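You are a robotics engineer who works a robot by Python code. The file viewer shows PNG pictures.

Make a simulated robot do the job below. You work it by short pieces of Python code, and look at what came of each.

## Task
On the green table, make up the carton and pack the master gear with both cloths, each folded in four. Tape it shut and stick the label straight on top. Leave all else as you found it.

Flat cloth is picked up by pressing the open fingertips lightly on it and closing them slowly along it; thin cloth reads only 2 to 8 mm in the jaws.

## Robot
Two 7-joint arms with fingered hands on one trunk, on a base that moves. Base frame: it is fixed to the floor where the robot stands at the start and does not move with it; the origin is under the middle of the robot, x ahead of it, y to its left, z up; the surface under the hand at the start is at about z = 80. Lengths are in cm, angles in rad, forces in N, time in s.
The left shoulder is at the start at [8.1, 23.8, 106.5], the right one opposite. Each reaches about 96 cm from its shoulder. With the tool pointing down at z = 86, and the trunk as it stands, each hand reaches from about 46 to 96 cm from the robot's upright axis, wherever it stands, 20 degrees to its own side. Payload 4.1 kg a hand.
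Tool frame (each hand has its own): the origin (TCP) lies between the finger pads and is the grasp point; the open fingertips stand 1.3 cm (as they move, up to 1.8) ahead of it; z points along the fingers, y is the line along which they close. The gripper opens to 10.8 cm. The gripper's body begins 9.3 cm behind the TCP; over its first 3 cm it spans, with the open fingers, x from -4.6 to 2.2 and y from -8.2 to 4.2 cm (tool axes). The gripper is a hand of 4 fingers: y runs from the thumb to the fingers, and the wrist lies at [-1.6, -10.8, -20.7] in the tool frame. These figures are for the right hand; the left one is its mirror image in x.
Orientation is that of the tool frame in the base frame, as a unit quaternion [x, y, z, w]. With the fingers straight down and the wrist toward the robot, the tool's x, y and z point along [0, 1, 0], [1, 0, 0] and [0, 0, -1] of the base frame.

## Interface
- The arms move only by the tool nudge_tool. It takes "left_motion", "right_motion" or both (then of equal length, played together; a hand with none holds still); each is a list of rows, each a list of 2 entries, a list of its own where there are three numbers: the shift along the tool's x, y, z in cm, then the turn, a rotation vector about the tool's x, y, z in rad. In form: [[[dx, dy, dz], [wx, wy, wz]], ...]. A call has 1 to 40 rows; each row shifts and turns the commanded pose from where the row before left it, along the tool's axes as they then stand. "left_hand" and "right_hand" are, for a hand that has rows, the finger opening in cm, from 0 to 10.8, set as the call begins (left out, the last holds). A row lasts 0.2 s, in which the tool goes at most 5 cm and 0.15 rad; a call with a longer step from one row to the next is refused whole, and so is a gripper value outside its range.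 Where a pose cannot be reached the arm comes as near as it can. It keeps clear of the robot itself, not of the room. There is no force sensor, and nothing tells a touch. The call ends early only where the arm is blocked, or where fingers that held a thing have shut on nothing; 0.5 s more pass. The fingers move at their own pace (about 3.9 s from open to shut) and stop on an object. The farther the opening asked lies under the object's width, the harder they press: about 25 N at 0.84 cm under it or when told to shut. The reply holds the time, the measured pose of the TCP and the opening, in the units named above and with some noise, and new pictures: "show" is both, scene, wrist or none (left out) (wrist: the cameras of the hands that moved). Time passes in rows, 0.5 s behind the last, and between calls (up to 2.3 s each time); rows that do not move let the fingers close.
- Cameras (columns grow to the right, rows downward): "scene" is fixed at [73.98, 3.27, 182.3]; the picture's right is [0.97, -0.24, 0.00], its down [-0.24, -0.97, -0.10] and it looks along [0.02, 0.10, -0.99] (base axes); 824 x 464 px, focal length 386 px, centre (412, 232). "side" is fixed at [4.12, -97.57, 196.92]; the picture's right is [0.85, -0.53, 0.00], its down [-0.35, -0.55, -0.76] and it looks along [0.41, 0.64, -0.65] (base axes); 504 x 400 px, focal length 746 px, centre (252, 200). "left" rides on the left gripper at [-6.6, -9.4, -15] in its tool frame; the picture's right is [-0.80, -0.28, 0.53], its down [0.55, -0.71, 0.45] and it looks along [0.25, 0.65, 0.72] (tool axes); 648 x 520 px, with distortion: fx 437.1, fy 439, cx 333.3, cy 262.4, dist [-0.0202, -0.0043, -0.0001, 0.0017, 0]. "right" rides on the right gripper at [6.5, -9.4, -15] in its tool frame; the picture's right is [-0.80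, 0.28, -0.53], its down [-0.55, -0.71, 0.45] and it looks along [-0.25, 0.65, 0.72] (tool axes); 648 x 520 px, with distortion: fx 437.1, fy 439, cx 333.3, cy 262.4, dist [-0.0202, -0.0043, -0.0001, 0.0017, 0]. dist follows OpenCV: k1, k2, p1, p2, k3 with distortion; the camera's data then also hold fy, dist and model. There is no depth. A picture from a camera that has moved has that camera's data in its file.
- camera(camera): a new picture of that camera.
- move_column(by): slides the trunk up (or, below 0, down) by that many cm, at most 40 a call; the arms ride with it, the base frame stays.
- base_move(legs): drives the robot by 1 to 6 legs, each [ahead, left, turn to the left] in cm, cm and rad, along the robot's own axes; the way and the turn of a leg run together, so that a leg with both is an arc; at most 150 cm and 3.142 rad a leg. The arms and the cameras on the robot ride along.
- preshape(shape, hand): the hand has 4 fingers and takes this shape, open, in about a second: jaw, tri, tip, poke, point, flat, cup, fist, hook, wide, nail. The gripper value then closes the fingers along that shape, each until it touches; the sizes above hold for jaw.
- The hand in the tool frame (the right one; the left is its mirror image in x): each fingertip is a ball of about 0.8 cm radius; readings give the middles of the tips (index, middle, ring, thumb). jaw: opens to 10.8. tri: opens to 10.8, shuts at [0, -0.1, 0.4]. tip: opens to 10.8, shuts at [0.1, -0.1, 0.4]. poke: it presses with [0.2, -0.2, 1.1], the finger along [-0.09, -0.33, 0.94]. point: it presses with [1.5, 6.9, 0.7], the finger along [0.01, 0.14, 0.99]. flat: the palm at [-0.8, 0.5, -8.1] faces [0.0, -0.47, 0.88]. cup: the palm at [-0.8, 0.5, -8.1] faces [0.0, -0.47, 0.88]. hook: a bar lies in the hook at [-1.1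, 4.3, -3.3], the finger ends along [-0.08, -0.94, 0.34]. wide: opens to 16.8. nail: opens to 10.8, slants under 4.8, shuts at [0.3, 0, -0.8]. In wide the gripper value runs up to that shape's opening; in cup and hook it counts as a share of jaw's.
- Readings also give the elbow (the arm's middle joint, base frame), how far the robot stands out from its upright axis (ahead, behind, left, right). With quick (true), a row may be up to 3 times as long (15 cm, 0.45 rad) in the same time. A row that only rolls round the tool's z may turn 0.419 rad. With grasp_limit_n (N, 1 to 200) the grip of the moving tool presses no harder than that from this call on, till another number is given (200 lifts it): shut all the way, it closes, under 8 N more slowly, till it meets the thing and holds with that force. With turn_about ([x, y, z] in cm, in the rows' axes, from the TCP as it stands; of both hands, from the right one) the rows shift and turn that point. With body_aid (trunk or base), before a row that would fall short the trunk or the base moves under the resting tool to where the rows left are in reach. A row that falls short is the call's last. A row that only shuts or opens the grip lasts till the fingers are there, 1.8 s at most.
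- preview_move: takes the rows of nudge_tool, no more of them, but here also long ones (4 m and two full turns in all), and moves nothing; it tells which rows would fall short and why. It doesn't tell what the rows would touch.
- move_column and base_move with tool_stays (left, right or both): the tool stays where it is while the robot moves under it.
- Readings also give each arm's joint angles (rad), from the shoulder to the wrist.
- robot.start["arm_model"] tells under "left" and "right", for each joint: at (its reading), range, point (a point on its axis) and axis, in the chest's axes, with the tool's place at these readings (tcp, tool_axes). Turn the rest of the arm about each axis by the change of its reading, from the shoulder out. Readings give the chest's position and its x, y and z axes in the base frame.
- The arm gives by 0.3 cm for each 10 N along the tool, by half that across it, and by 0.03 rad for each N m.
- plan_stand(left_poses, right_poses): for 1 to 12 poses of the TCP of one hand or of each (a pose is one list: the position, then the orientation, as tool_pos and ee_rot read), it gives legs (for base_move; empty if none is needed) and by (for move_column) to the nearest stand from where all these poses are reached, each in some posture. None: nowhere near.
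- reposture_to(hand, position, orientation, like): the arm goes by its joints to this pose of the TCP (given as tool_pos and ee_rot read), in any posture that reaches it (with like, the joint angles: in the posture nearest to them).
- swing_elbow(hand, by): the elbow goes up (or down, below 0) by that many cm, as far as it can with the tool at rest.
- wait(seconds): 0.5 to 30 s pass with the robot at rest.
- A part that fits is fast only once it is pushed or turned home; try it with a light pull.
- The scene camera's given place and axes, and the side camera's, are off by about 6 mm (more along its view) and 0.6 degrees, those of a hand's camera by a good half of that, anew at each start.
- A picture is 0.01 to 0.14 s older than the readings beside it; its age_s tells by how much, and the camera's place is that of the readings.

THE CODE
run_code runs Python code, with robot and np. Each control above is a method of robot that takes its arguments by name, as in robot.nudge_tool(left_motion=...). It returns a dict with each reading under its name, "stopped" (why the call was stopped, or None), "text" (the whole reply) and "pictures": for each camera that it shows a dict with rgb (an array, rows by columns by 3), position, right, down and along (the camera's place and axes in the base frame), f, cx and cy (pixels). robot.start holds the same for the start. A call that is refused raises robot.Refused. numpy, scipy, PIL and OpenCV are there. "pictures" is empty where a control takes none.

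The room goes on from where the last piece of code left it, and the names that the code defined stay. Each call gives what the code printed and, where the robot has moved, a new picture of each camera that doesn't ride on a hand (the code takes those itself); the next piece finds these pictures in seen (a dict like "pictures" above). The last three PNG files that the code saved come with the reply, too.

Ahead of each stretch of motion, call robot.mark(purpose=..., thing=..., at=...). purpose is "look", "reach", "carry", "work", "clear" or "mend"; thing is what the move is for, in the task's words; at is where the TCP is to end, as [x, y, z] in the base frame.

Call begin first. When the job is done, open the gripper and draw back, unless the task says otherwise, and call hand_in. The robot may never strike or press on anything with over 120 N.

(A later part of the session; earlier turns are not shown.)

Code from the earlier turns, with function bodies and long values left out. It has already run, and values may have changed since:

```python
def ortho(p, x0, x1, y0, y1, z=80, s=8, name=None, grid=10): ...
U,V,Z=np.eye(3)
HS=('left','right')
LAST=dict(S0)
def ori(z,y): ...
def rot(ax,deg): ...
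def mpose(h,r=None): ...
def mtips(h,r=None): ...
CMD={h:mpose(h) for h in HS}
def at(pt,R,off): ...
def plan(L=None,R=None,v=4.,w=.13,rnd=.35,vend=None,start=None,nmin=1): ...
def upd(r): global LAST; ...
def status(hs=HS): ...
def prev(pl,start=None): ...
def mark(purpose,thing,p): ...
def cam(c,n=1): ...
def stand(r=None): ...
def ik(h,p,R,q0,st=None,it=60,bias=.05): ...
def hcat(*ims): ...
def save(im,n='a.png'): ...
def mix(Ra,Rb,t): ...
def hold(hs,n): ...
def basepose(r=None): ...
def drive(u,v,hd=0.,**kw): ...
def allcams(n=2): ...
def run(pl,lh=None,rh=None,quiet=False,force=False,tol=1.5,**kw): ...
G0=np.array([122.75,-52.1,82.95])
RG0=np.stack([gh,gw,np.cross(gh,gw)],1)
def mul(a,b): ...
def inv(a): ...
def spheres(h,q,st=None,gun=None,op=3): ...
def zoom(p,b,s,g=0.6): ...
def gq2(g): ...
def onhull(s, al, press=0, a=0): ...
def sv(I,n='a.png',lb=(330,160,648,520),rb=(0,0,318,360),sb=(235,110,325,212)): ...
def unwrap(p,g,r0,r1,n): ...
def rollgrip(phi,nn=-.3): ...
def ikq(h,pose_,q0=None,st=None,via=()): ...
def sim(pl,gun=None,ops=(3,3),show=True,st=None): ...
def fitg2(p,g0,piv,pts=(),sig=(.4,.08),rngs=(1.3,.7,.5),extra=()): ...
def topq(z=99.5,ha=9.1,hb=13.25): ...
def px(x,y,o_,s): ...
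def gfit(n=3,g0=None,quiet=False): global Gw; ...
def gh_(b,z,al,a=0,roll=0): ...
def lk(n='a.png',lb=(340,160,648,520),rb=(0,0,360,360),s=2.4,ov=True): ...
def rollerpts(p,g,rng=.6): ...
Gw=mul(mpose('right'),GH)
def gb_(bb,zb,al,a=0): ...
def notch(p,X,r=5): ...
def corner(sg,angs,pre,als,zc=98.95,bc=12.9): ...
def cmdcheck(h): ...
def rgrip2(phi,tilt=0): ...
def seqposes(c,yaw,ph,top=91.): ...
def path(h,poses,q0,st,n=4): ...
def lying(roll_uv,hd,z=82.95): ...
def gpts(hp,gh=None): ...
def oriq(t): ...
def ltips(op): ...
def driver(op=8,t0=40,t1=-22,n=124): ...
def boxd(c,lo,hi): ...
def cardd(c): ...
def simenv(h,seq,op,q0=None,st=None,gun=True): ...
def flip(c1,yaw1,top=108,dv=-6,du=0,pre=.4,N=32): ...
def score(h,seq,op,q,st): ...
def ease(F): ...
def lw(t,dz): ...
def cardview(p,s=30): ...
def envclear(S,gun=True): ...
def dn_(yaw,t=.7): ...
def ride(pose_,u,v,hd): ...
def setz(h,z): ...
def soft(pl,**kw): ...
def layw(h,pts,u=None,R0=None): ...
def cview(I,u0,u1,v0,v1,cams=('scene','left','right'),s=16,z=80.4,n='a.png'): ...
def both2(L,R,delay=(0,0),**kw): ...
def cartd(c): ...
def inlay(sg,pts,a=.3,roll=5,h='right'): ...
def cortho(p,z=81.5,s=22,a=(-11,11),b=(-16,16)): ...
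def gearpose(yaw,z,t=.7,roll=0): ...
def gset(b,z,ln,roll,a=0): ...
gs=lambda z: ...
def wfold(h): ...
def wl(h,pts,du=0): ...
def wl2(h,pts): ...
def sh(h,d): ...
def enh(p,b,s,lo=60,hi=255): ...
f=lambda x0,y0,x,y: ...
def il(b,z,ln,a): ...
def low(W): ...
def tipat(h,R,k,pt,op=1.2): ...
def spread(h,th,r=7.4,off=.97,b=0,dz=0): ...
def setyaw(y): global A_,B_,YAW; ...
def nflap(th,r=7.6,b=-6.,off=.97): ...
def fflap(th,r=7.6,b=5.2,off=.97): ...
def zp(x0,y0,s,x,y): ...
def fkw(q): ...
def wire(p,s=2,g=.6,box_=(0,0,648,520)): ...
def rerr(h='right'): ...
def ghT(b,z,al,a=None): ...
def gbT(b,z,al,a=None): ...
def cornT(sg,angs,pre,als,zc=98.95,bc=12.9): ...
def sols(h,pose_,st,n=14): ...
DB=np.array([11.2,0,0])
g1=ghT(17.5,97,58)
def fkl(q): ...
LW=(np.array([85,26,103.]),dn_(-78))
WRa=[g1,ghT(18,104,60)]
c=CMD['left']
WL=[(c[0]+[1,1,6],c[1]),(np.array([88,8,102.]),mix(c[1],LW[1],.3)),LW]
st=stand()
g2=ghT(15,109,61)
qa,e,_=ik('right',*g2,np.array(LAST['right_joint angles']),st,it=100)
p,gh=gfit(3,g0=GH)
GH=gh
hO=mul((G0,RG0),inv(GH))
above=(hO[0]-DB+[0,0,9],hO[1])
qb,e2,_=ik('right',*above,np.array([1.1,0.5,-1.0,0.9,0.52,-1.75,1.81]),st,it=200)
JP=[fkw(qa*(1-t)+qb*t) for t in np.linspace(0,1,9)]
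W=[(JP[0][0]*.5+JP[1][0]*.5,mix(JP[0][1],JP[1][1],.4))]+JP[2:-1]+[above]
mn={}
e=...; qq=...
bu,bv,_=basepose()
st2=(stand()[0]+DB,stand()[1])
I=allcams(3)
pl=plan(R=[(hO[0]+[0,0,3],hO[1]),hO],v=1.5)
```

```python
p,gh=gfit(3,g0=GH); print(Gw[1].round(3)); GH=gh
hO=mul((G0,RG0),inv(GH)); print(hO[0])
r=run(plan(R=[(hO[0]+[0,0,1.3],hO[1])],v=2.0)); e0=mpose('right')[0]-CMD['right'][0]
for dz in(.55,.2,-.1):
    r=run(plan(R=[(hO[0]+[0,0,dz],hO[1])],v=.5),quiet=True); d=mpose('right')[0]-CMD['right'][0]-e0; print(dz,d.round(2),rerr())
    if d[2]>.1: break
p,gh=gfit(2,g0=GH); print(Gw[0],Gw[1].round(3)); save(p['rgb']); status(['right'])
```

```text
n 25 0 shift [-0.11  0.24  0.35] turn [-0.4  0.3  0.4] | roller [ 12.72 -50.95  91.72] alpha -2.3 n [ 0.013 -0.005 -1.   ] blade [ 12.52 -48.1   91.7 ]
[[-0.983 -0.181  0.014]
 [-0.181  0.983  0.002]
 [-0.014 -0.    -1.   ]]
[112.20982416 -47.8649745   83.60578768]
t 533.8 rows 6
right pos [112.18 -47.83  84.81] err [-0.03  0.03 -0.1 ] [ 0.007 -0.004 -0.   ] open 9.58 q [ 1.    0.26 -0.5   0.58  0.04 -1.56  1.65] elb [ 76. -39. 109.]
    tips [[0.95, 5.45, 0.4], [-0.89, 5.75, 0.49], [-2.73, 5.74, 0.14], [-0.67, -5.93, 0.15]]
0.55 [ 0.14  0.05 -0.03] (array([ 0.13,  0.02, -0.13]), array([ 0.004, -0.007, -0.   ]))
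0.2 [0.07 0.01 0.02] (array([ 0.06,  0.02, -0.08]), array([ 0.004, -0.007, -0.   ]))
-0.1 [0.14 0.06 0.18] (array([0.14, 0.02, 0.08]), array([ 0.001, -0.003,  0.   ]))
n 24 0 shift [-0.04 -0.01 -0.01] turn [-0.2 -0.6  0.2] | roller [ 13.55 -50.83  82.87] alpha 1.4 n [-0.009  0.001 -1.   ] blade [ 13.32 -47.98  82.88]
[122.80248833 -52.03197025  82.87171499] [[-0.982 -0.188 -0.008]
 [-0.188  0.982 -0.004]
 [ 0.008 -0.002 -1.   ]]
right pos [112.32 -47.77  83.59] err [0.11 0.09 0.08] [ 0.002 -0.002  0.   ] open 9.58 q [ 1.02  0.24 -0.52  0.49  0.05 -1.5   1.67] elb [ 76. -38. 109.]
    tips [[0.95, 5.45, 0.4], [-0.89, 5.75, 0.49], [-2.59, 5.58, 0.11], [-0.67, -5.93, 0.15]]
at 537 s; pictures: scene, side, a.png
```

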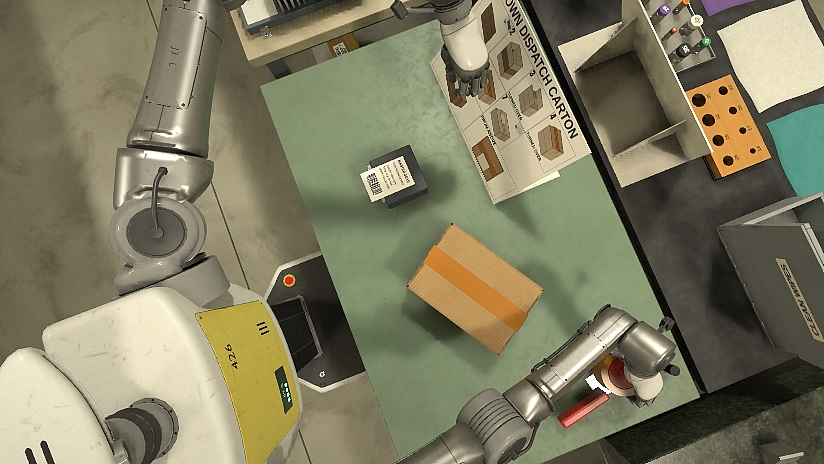

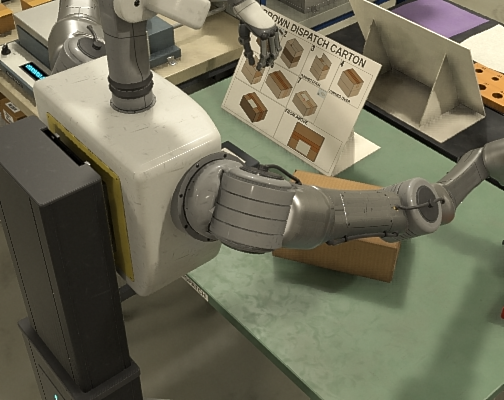

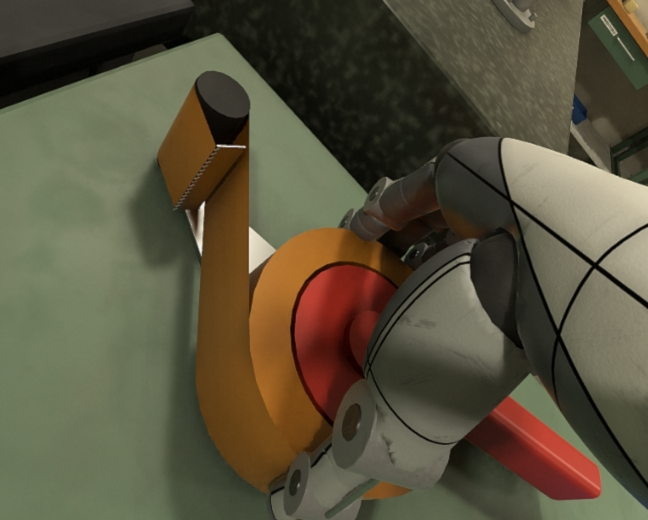

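```python
c=CMD['right']; RW=(np.array([107,-35,104.]),dn_(100))
W=[(c[0]+[0,0,8],c[1]),(np.array([109,-46,98.]),dn_(-40)),(np.array([107,-42,102.]),dn_(30)),RW]
pl=plan(R=W,v=3.2,w=.14); simenv('right',pl['right'],13.5,gun=False); print(len(pl['right']),prev(pl)[:40])
mark('clear','tape gun',RW[0])
r=soft(plan(R=[(c[0]+[0,0,.1],c[1])],nmin=6),rh=13.5)
pl=plan(R=W,v=3.2,w=.14)
r=run({'right':pl['right'][:6]})
r=run({'right':pl['right'][6:]},rh=10.8)
r=robot.preshape(shape='jaw',hand='right'); upd(r)
I=allcams(3); save(hcat(zoom(I['right'],(0,0,648,520),1.5,.6),zoom(I['scene'],(540,310,720,464),4.5,1)))
for h in HS: cmdcheck(h)
```

```text
right err 0.0 margin (0.26, 6, 3) {'disp': (44.9, 'fing', 26), 'card': (26.6, 'fing', 26), 'table': (3.8, 'thumb', 0), 'carton': (13.5, 'fore', 0)} q [ 1.21  0.7  -0.71  1.03  1.8  -1.62 -1.22]
27 every row is in reach
right fingertips a
t 539.4 rows 6
right pos [112.28 -47.77  83.56] err [ 0.07  0.1  -0.05] [ 0.011 -0.006 -0.   ] open 13.57 q [ 1.02  0.24 -0.51  0.51  0.05 -1.51  1.66] elb [ 76. -38. 109.]
    tips [[0.89, 7.45, -0.51], [-0.97, 7.43, -0.39], [-2.69, 7.64, -0.78], [-0.9, -7.48, -0.47]]
t 541.6 rows 6
right pos [110.02 -46.74  95.68] err [-0.13 -0.07  0.01] [ 0.008 -0.009 -0.006] open 13.57 q [ 0.82  0.43 -0.41  1.31  0.06 -1.75  1.27] elb [ 72. -47. 105.]
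    tips [[0.89, 7.45, -0.51], [-0.97, 7.43, -0.39], [-2.69, 7.64, -0.78], [-0.9, -7.48, -0.47]]
t 546.3 rows 21
right pos [106.87 -35.12 104.05] err [-0.13 -0.12  0.05] [ 0.012 -0.004 -0.001] open 10.9 q [ 1.11  0.61 -0.42  1.08  1.57 -1.77 -1.18] elb [ 76. -50. 117.]
    tips [[0.98, 5.73, 0.49], [-0.99, 6.2, 0.38], [-2.7, 6.26, 0.02], [-0.71, -6.1, 0.21]]
left robot cmd - CMD [ 0.02 -0.04  0.01]  robot cmd - measured [-0.01 -0.01 -0.  ]
right robot cmd - CMD [-0.07 -0.12  0.09]  robot cmd - measured [ 0.03  0.04 -0.01]
at 547 s; pictures: scene, side, a.png
```

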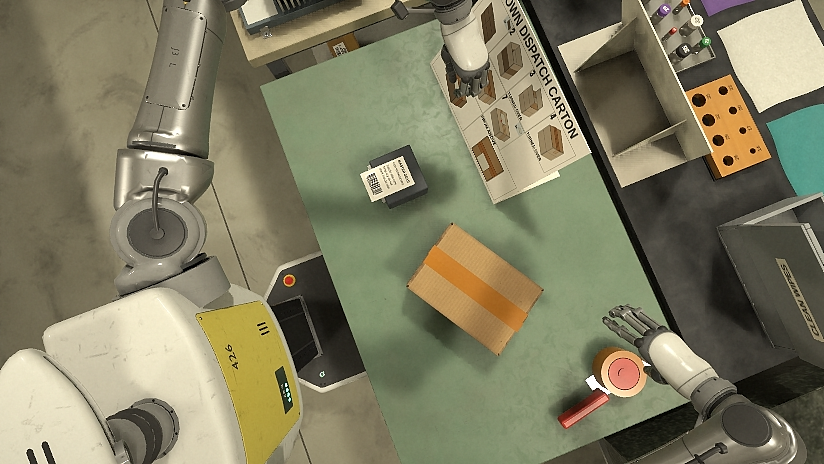

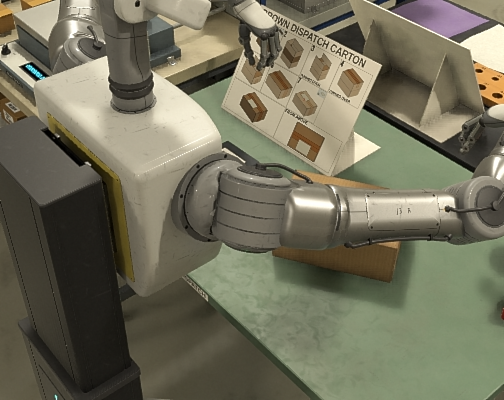

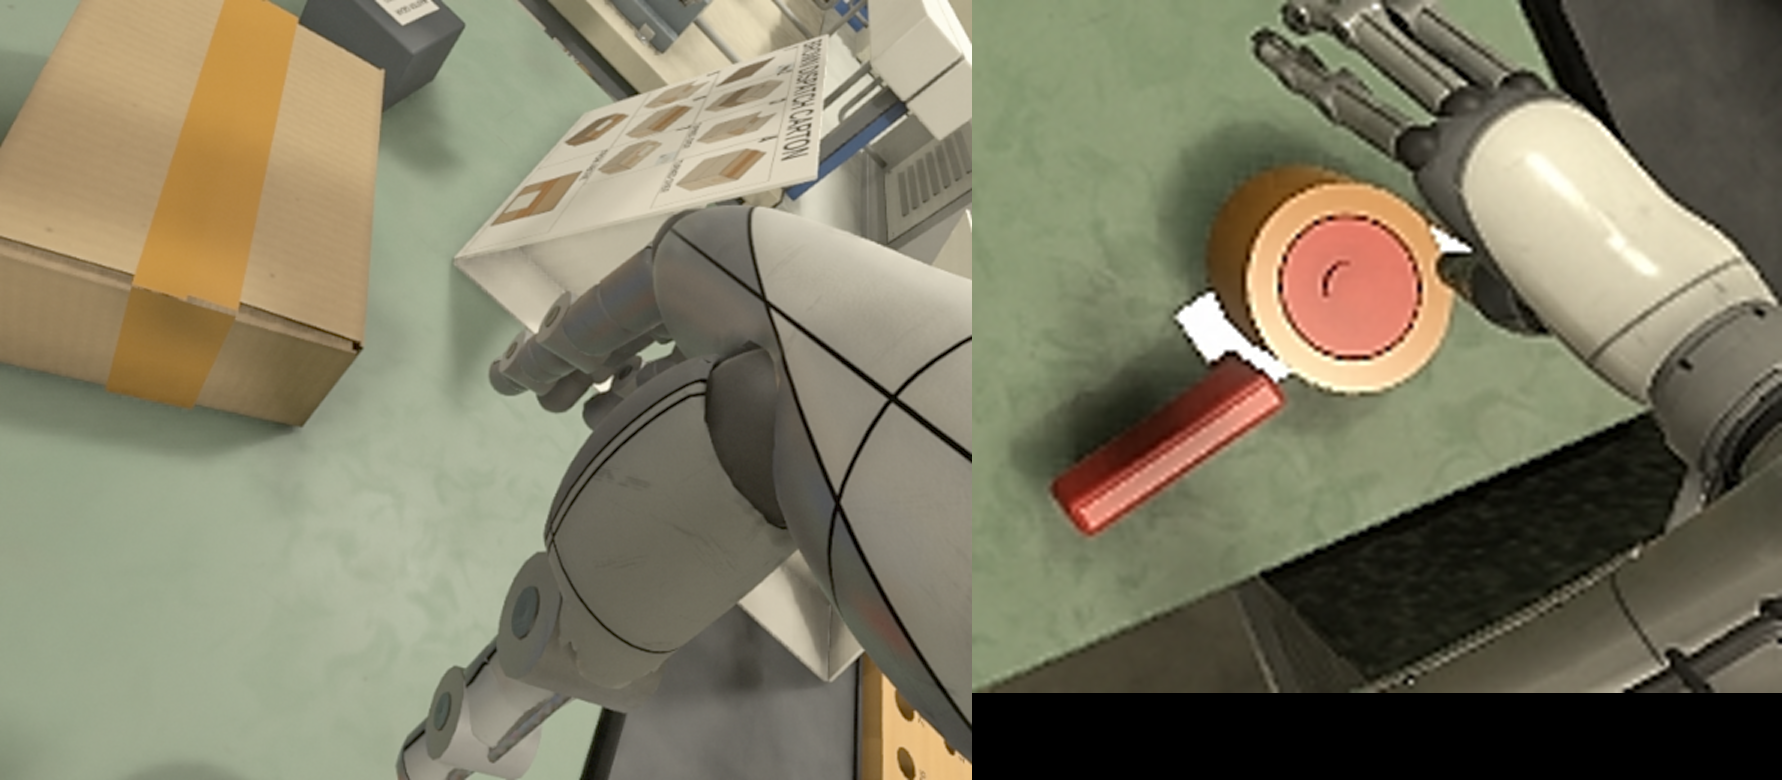

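```python
BU,BV=15.5,-10.
off=stand()[0]-[*basepose()[:2],0]; st=(np.array([BU,BV,0])+off,np.eye(3)); c0,C=st
s0={h:ride(CMD[h],BU,BV,0) for h in HS}; print(s0['left'][0],s0['right'][0])
Rpk=ori(rot(Z,2)@U,-Z); PK=np.array([70.3,16.05,87.38]); pre=(PK-Rpk[:,2]*5,Rpk)
qa=np.array(LAST['left_joint angles']); qb,e,el=ik('left',*pre,np.array([1.0,1.1,-2.1,2.2,-.49,-1.33,-.8]),st,it=200); print(qb.round(2),e,el)
for t in np.linspace(0,1,7):
    q=qa*(1-t)+qb*t; w=fkl(q); print(round(t,2),w[0].round(1),w[1][:,2].round(2),w[1][:,1].round(2),envclear(spheres('left',q,st,op=3),False))
```

```text
[ 77.62666434  29.12902563 103.00969884] [ 89.19934105 -31.72985873 104.        ]
[ 0.87  1.05 -2.03  2.23 -0.43 -1.42 -0.94] 0.0007959837620156159 [ 46.21860782  42.73367841 114.65298915]
0.0 [ 77.6  28.8 103.7] [ 0.01 -0.01 -1.  ] [ 0.21 -0.98  0.01] {'disp': (15.2, 'fing'), 'card': (26.2, 'fing'), 'table': (22.3, 'thumb'), 'carton': (28.7, 'fing')}
0.17 [74.6 34.6 94.2] [ 0.01  0.4  -0.92] [-0.   -0.92 -0.4 ] {'disp': (9.4, 'fing'), 'card': (23.8, 'fing'), 'table': (11.9, 'fing'), 'carton': (29.5, 'fing')}
0.33 [73.2 38.3 88.9] [ 0.17  0.67 -0.72] [-0.22 -0.69 -0.69] {'disp': (7.6, 'hand'), 'card': (23.1, 'fing'), 'table': (5.9, 'fing'), 'carton': (30.2, 'hand')}
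0.5 [73.2 38.2 86.2] [ 0.44  0.75 -0.5 ] [-0.34 -0.38 -0.86] {'disp': (4.5, 'hand'), 'card': (22.9, 'fing'), 'table': (2.8, 'fing'), 'carton': (26.5, 'wrist')}
0.67 [73.  33.6 85. ] [ 0.72  0.62 -0.31] [-0.31 -0.11 -0.94] {'disp': (0.9, 'hand'), 'card': (23.3, 'fing'), 'table': (0.9, 'fing'), 'carton': (23.8, 'wrist')}
0.83 [70.7 25.4 85.1] [ 0.92  0.35 -0.15] [-0.18  0.04 -0.98] {'disp': (-1.0, 'fing'), 'card': (26.0, 'fing'), 'table': (0.4, 'fing'), 'carton': (23.7, 'wrist')}
1.0 [65.3 15.9 87.4] [1.   0.03 0.  ] [ 0.  0. -1.] {'disp': (2.7, 'fing'), 'card': (32.1, 'fing'), 'table': (2.5, 'fing'), 'carton': (20.0, 'fing')}
at 547 s; pictures: none, as the robot has not moved
```

```python
ORI=[fkl(qa*(1-t)+qb*t)[1] for t in(.17,.33,.5,.67,.83)]
POS=[(75,31,99),(72,32,96),(69,30,94),(66.5,25,92.5),(64.5,19.5,90)]
WL=[(np.array(p,float),R) for p,R in zip(POS,ORI)]+[(pre[0]-[1,0,0],Rpk)]
pl=plan(L=WL,v=3,w=.14,start=s0); simenv('left',pl['left'],3,st=st,gun=False)
mark('reach','label',PK)
drive(BU,BV,0)
pl=plan(L=WL,v=3,w=.14); print(len(pl['left']),prev(pl)[:100])
I=allcams(3); save(hcat(ortho(I['scene'],64,90,6,28,87.4,s=26,grid=2),ortho(I['side'],64,90,6,28,87.4,s=26,grid=2),ortho(I['left'],64,90,6,28,87.4,s=26,grid=2)))
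```

```text
left err 0.0 margin (0.11, 4, 14) {'disp': (1.9, 'fing', 13), 'card': (25.8, 'fing', 0), 'table': (2.5, 'fing', 19), 'carton': (20.5, 'fing', 19)} q [ 0.66  1.08 -1.8   2.25 -0.47 -1.39 -1.11]
base [ 15.211 -10.126  -0.003] None t 549.3
left pos [ 77.54  29.06 102.99] err [ 0.07 -0.04 -0.01] [-0.     0.004  0.001] open 1.34 q [ 1.19  1.39 -1.2   1.6   2.24 -1.09 -1.07] elb [ 43.  47. 131.]
    tips [[-0.91, 1.26, 0.4], [1.07, 1.27, 0.47], [2.83, 1.53, 0.04], [-0.03, -1.52, 0.32]]
right pos [ 89.09 -31.92 104.  ] err [-0.06 -0.18  0.02] [ 0.01  -0.006 -0.003] open 10.51 q [ 1.12  0.61 -0.42  1.08  1.57 -1.77 -1.18] elb [ 59. -48. 117.]
    tips [[0.98, 5.73, 0.49], [-0.99, 6.2, 0.38], [-2.7, 6.26, 0.02], [-0.71, -6.1, 0.21]]
20 every row is in reach
left fingertips at the last pose, as now bent (base frame): [[61.9, 25.1, 86.1
at 549 s; pictures: scene, side, a.png
```

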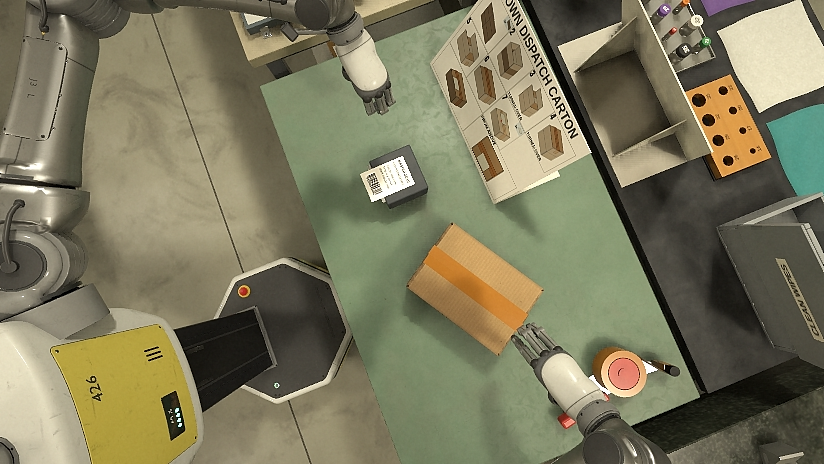

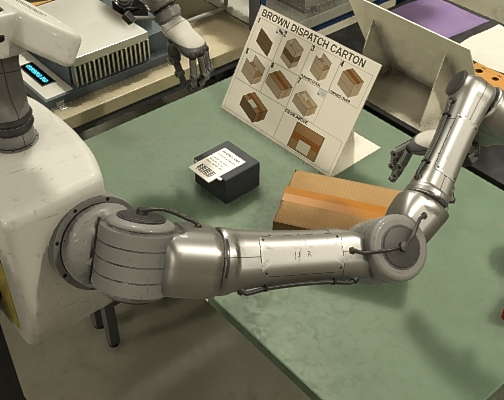

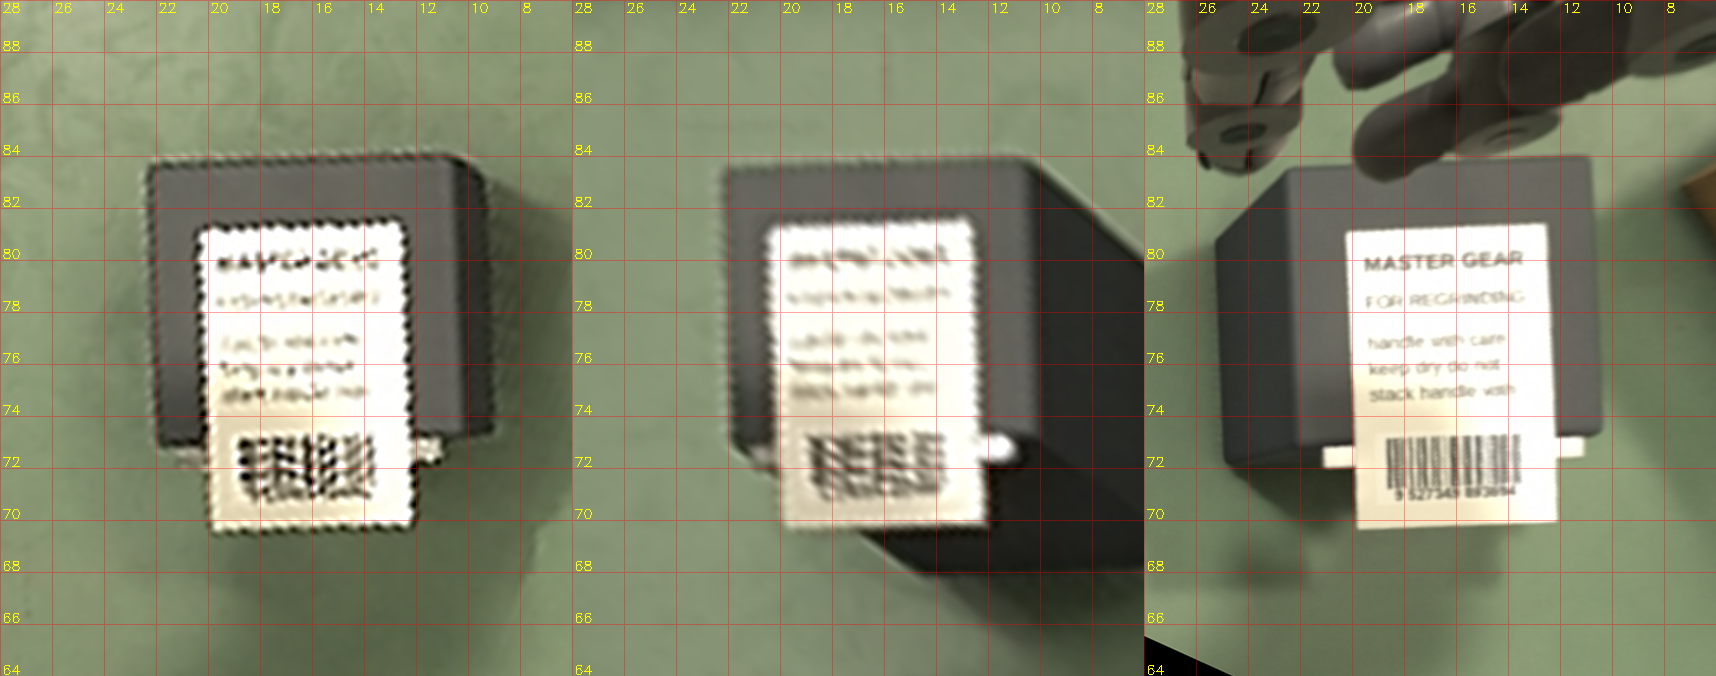

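```python
POS=[(75,32,100),(72,33.5,97),(69,31.5,94.5),(66.3,26,92.5),(64.8,19.5,89.5)]
WL=[(np.array(p,float),R) for p,R in zip(POS,ORI)]+[(PK-Rpk[:,2]*4.5,Rpk)]
pl=plan(L=WL,v=3,w=.14); simenv('left',pl['left'],3,gun=False)
r=run(pl,lh=3.0,grasp_limit_n=200)
I=allcams(3); save(hcat(zoom(I['left'],(0,0,648,520),1.4,.8),zoom(I['side'],(130,110,270,220),6,.8))); save(hcat(ortho(I['left'],64,90,6,28,87.4,s=26,grid=2),ortho(I['scene'],64,90,6,28,87.4,s=26,grid=2)),'b.png'); print(mtips('left'))
```

```text
left err 0.0 margin (0.12, 4, 13) {'disp': (1.9, 'fing', 13), 'card': (26.0, 'fing', 0), 'table': (2.5, 'fing', 19), 'carton': (19.8, 'fing', 19)} q [ 0.68  1.08 -1.77  2.22 -0.43 -1.35 -1.12]
t 554.3 rows 20
left pos [65.79 15.86 87.43] err [-0.01 -0.03  0.05] [-0.002  0.004 -0.003] open 3.04 q [ 0.98  1.03 -2.15  2.24 -0.4  -1.43 -0.86] elb [ 48.  42. 117.]
    tips [[-0.85, 2.27, 0.45], [0.96, 2.32, 0.43], [2.79, 2.32, -0.03], [0.07, -2.25, 0.29]]
[[66.20759243 16.72270321 85.15674061]
 [66.24595097 14.91291629 85.10983732]
 [65.84539512 13.06899914 85.11479236]
 [66.09593902 15.80613865 89.67889086]]
at 554 s; pictures: scene, side, a.png, b.png
```

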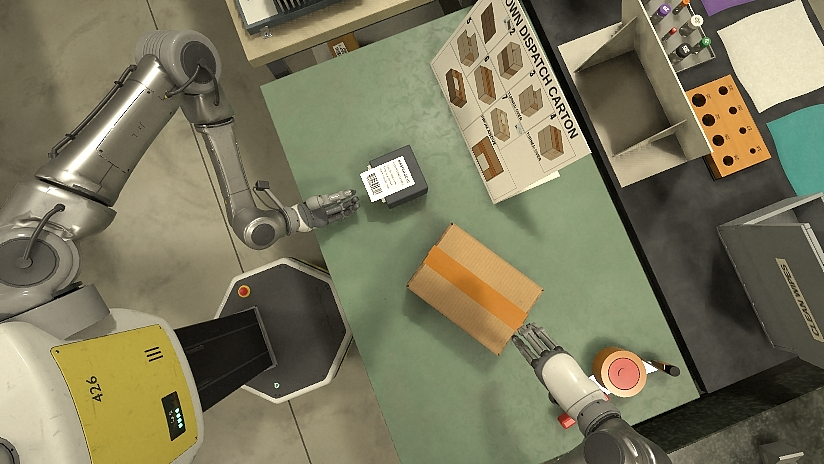

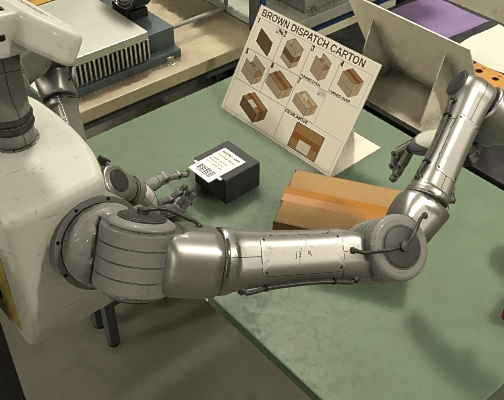

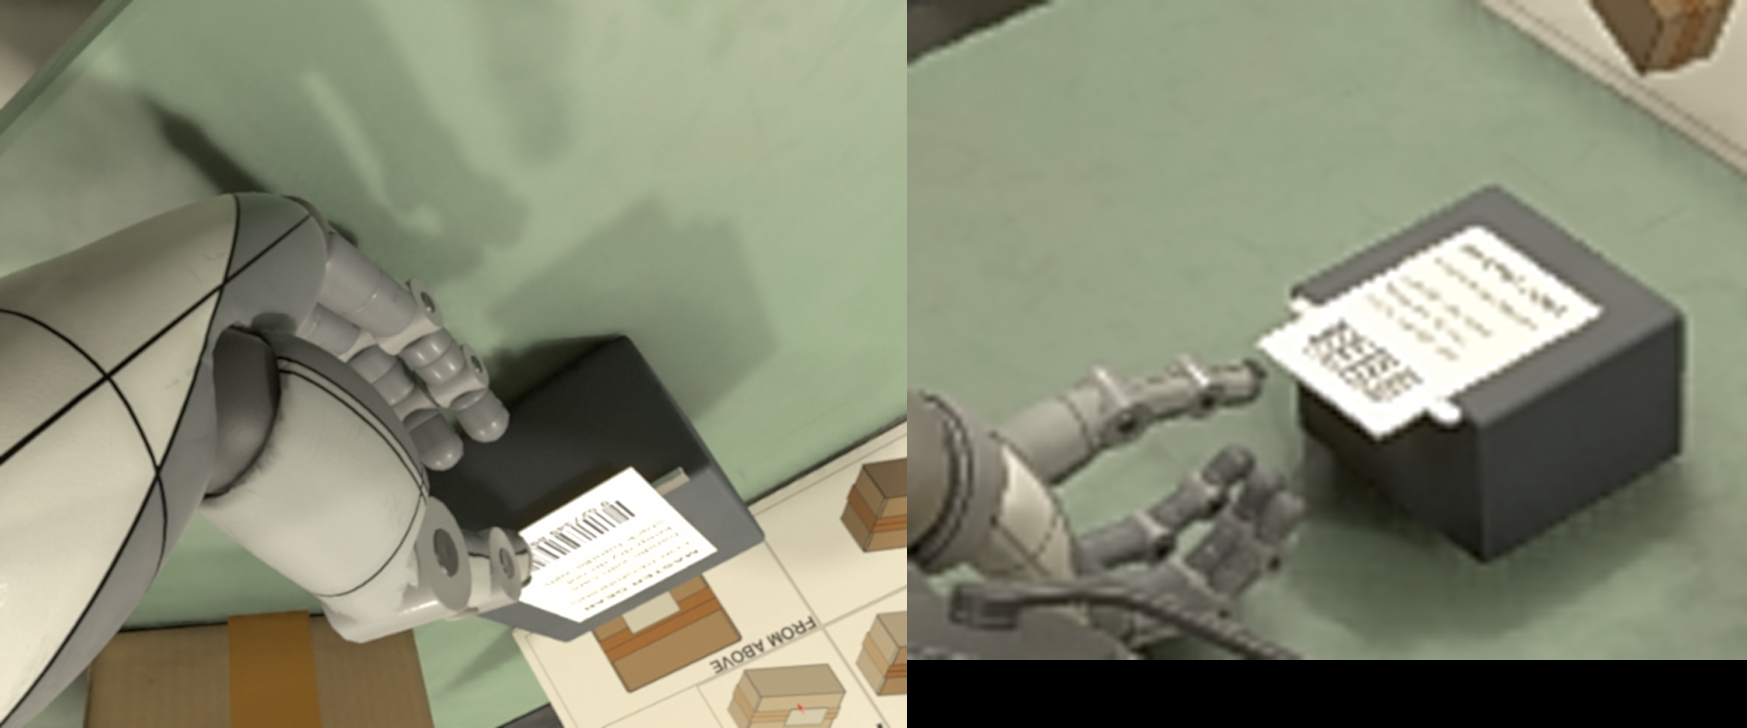

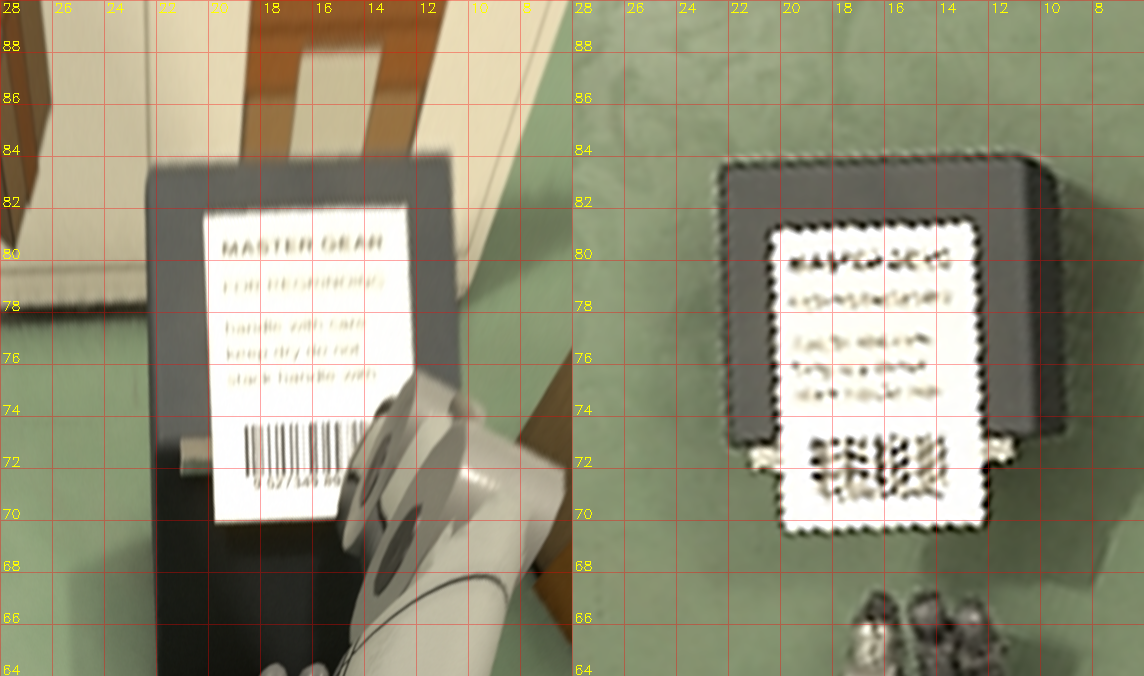

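```python
PK=np.array([70.35,16.05,87.5])
r=run(plan(L=[(PK,Rpk)],v=1.2),lh=1.8)
J=cam('left',2)
r=soft(hold(['left'],6),lh=0,grasp_limit_n=10)
I=allcams(2); save(hcat(zoom(J,(250,230,560,480),2.3,1.2),zoom(I['left'],(250,230,560,480),2.3,1.2),zoom(I['side'],(170,130,270,220),5.5,.8))); print(mtips('left'))
```

```text
t 556.0 rows 6
left pos [70.32 16.09 87.51] err [-0.03  0.04  0.01] [-0.002  0.004 -0.003] open 1.7 q [ 1.05  1.03 -2.12  2.16 -0.33 -1.32 -0.86] elb [ 49.  41. 118.]
    tips [[-0.8, 1.65, 0.45], [0.95, 1.73, 0.46], [2.82, 1.69, 0.01], [0.03, -1.69, 0.31]]
t 558.7 rows 6
left pos [70.41 16.02 87.53] err [ 0.06 -0.03  0.03] [-0.002  0.006 -0.005] open 0.0 q [ 1.05  1.03 -2.12  2.16 -0.33 -1.32 -0.86] elb [ 49.  41. 118.]
    tips [[-0.83, 0.51, 0.41], [1.06, 0.59, 0.39], [2.84, 0.08, 0.17], [-0.07, -0.7, 0.27]]
[[70.79644319 16.85813992 87.0162417 ]
 [70.83334383 14.96827083 86.93921458]
 [70.67059508 13.18327985 87.45323796]
 [70.68695427 16.09629053 88.22822259]]
at 559 s; pictures: scene, side, a.png
```

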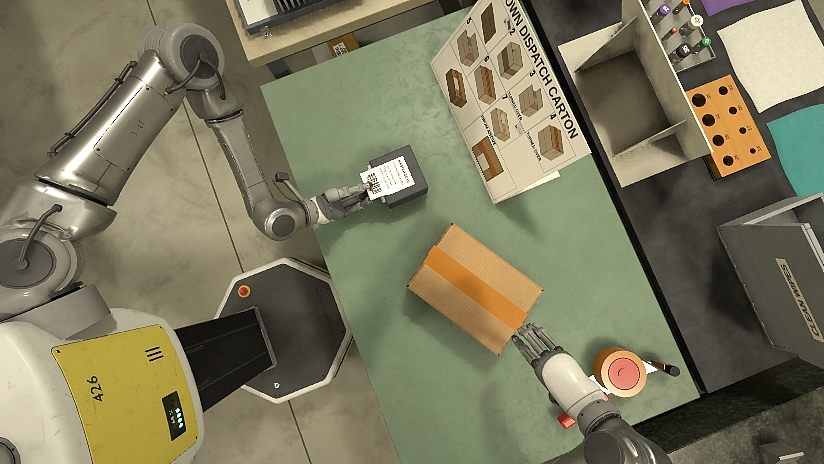

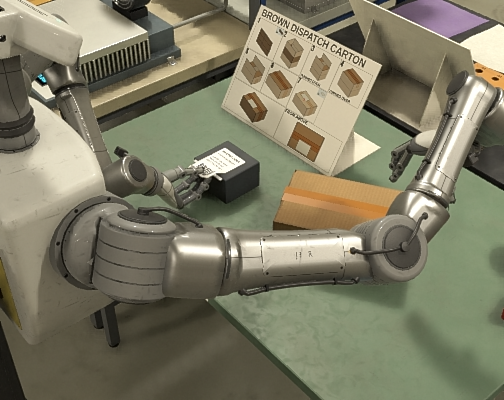

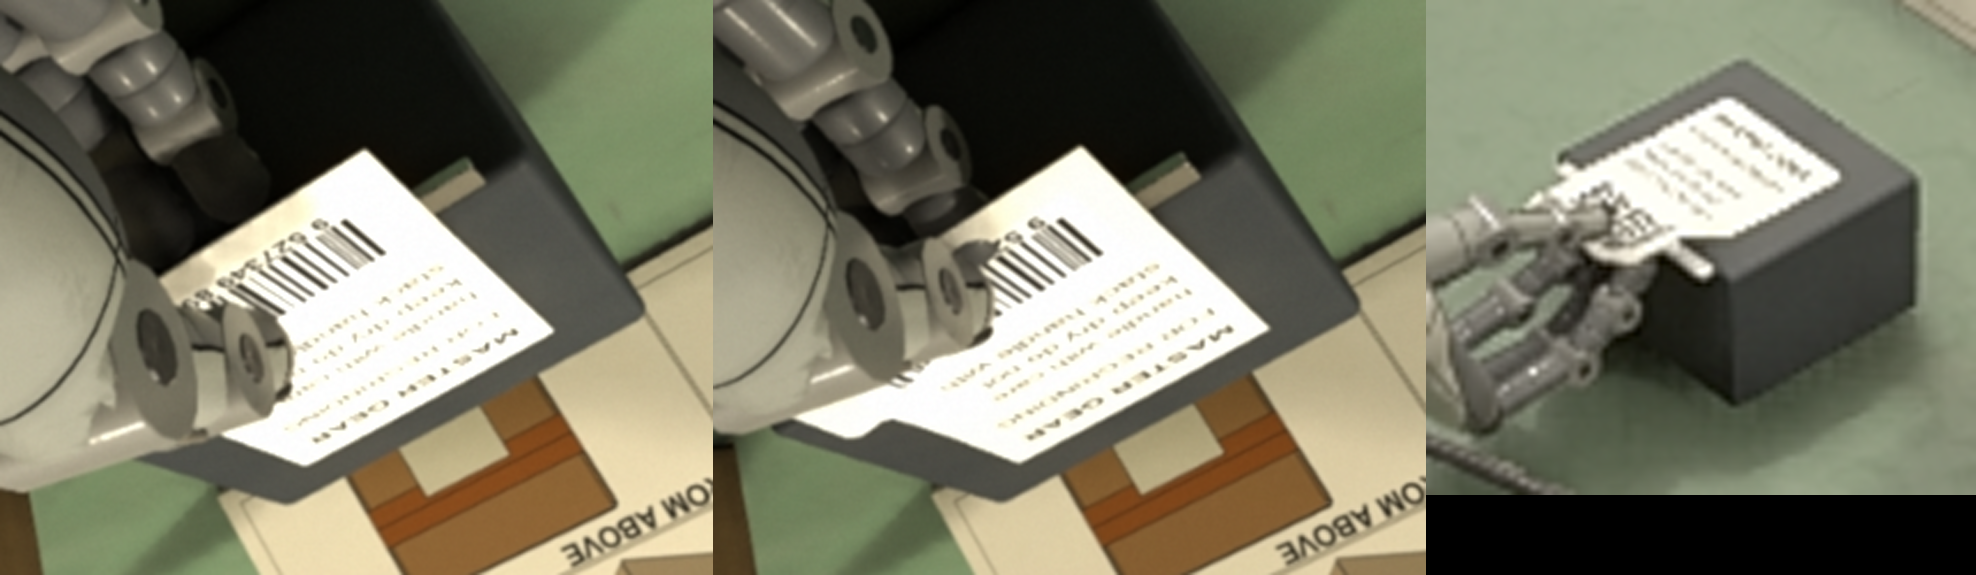

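```python
dl=rot(Z,2)@U; F0=np.array([72.1,16.1,87.55])
def peel(s,th,ph,slack=0.):
    t=np.radians(th); R=rot(np.cross(Z,dl),ph)@Rpk
    return at(F0+dl*s+(1.35+s-slack)*(-dl*np.cos(t)+Z*np.sin(t)),R,[0,-.1,.4])
print(peel(0,0,0)[0],CMD['left'][0],peel(3,45,30)[1][:,2])
WP=[peel(.2,25,8),peel(1.2,42,18),peel(3,48,28),peel(6,50,35),peel(10,50,38),peel(12,52,36)]
pl=plan(L=WP,v=1); simenv('left',pl['left'],0,gun=False); print(prev(pl)[:50])
mark('work','label',WP[-1][0])
r=soft(plan(L=WP[:3],v=.7,w=.07))
I=allcams(2); save(hcat(zoom(I['left'],(200,200,600,520),2,1.2),zoom(I['side'],(160,120,280,220),6,.8)))
```

```text
[70.35106605 16.03892588 87.45      ] [70.35 16.05 87.5 ] [ 0.86549784  0.03022385 -0.5       ]
left err 0.001 margin (0.2, 4, 3) {'disp': (-1.0, 'fing', 0), 'card': (27.3, 'thumb', 5), 'table': (4.0, 'hand', 0), 'carton': (16.4, 'fing', 9)} q [ 1.27  1.22 -1.54  2.27  1.05 -1.19 -1.66]
every row is in reach
left fingertips at the last 
t 561.0 rows 9
left pos [71.79 16.06 90.95] err [ 0.   -0.03  0.07] [-0.004  0.001 -0.004] open 0.0 q [ 1.42  1.15 -2.11  2.31  0.47 -0.98 -1.18] elb [ 51.  41. 130.]
    tips [[-0.83, 0.51, 0.41], [0.83, 0.61, 0.39], [2.84, 0.08, 0.17], [-0.07, -0.7, 0.27]]
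at 561 s; pictures: scene, side, a.png
```

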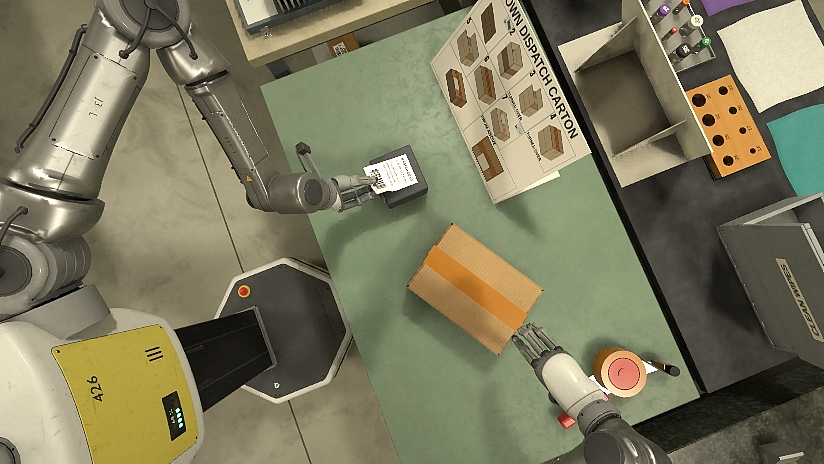

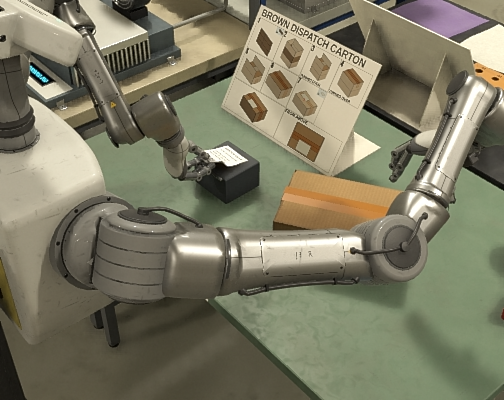

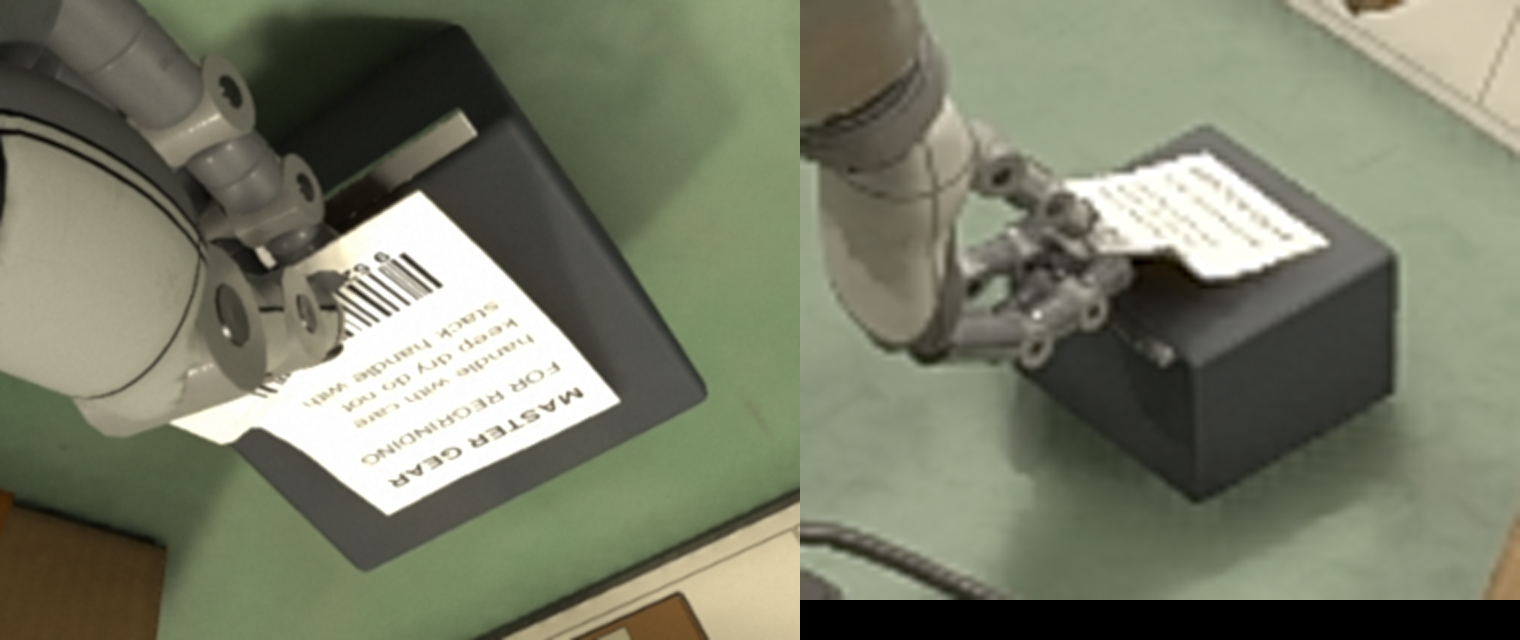

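```python
def lp(pt,ph,yaw=2):
    d=rot(Z,yaw)@U; return at(pt,rot(np.cross(Z,d),ph)@ori(d,-Z),[0,-.1,.4])
r=soft(plan(L=[lp([72.8,16.1,93.5],32),lp([74,16.1,98],30)],v=1.2,w=.07))
I=allcams(3); save(hcat(zoom(I['left'],(200,200,648,520),2,1.2),zoom(I['side'],(160,90,280,210),6,.8))); save(zoom(I['scene'],(320,120,440,220),8,1),'b.png')
```

```text
t 563.1 rows 8
left pos [73.69 16.08 98.17] err [ 0.09 -0.01  0.06] [ 0.004  0.003 -0.001] open 0.0 q [ 1.64  1.21 -2.12  2.37  0.76 -0.95 -1.31] elb [ 50.  40. 137.]
    tips [[-0.91, 0.39, 0.35], [0.99, 0.56, 0.42], [2.84, 0.08, 0.17], [-0.07, -0.7, 0.27]]
at 563 s; pictures: scene, side, a.png, b.png
```

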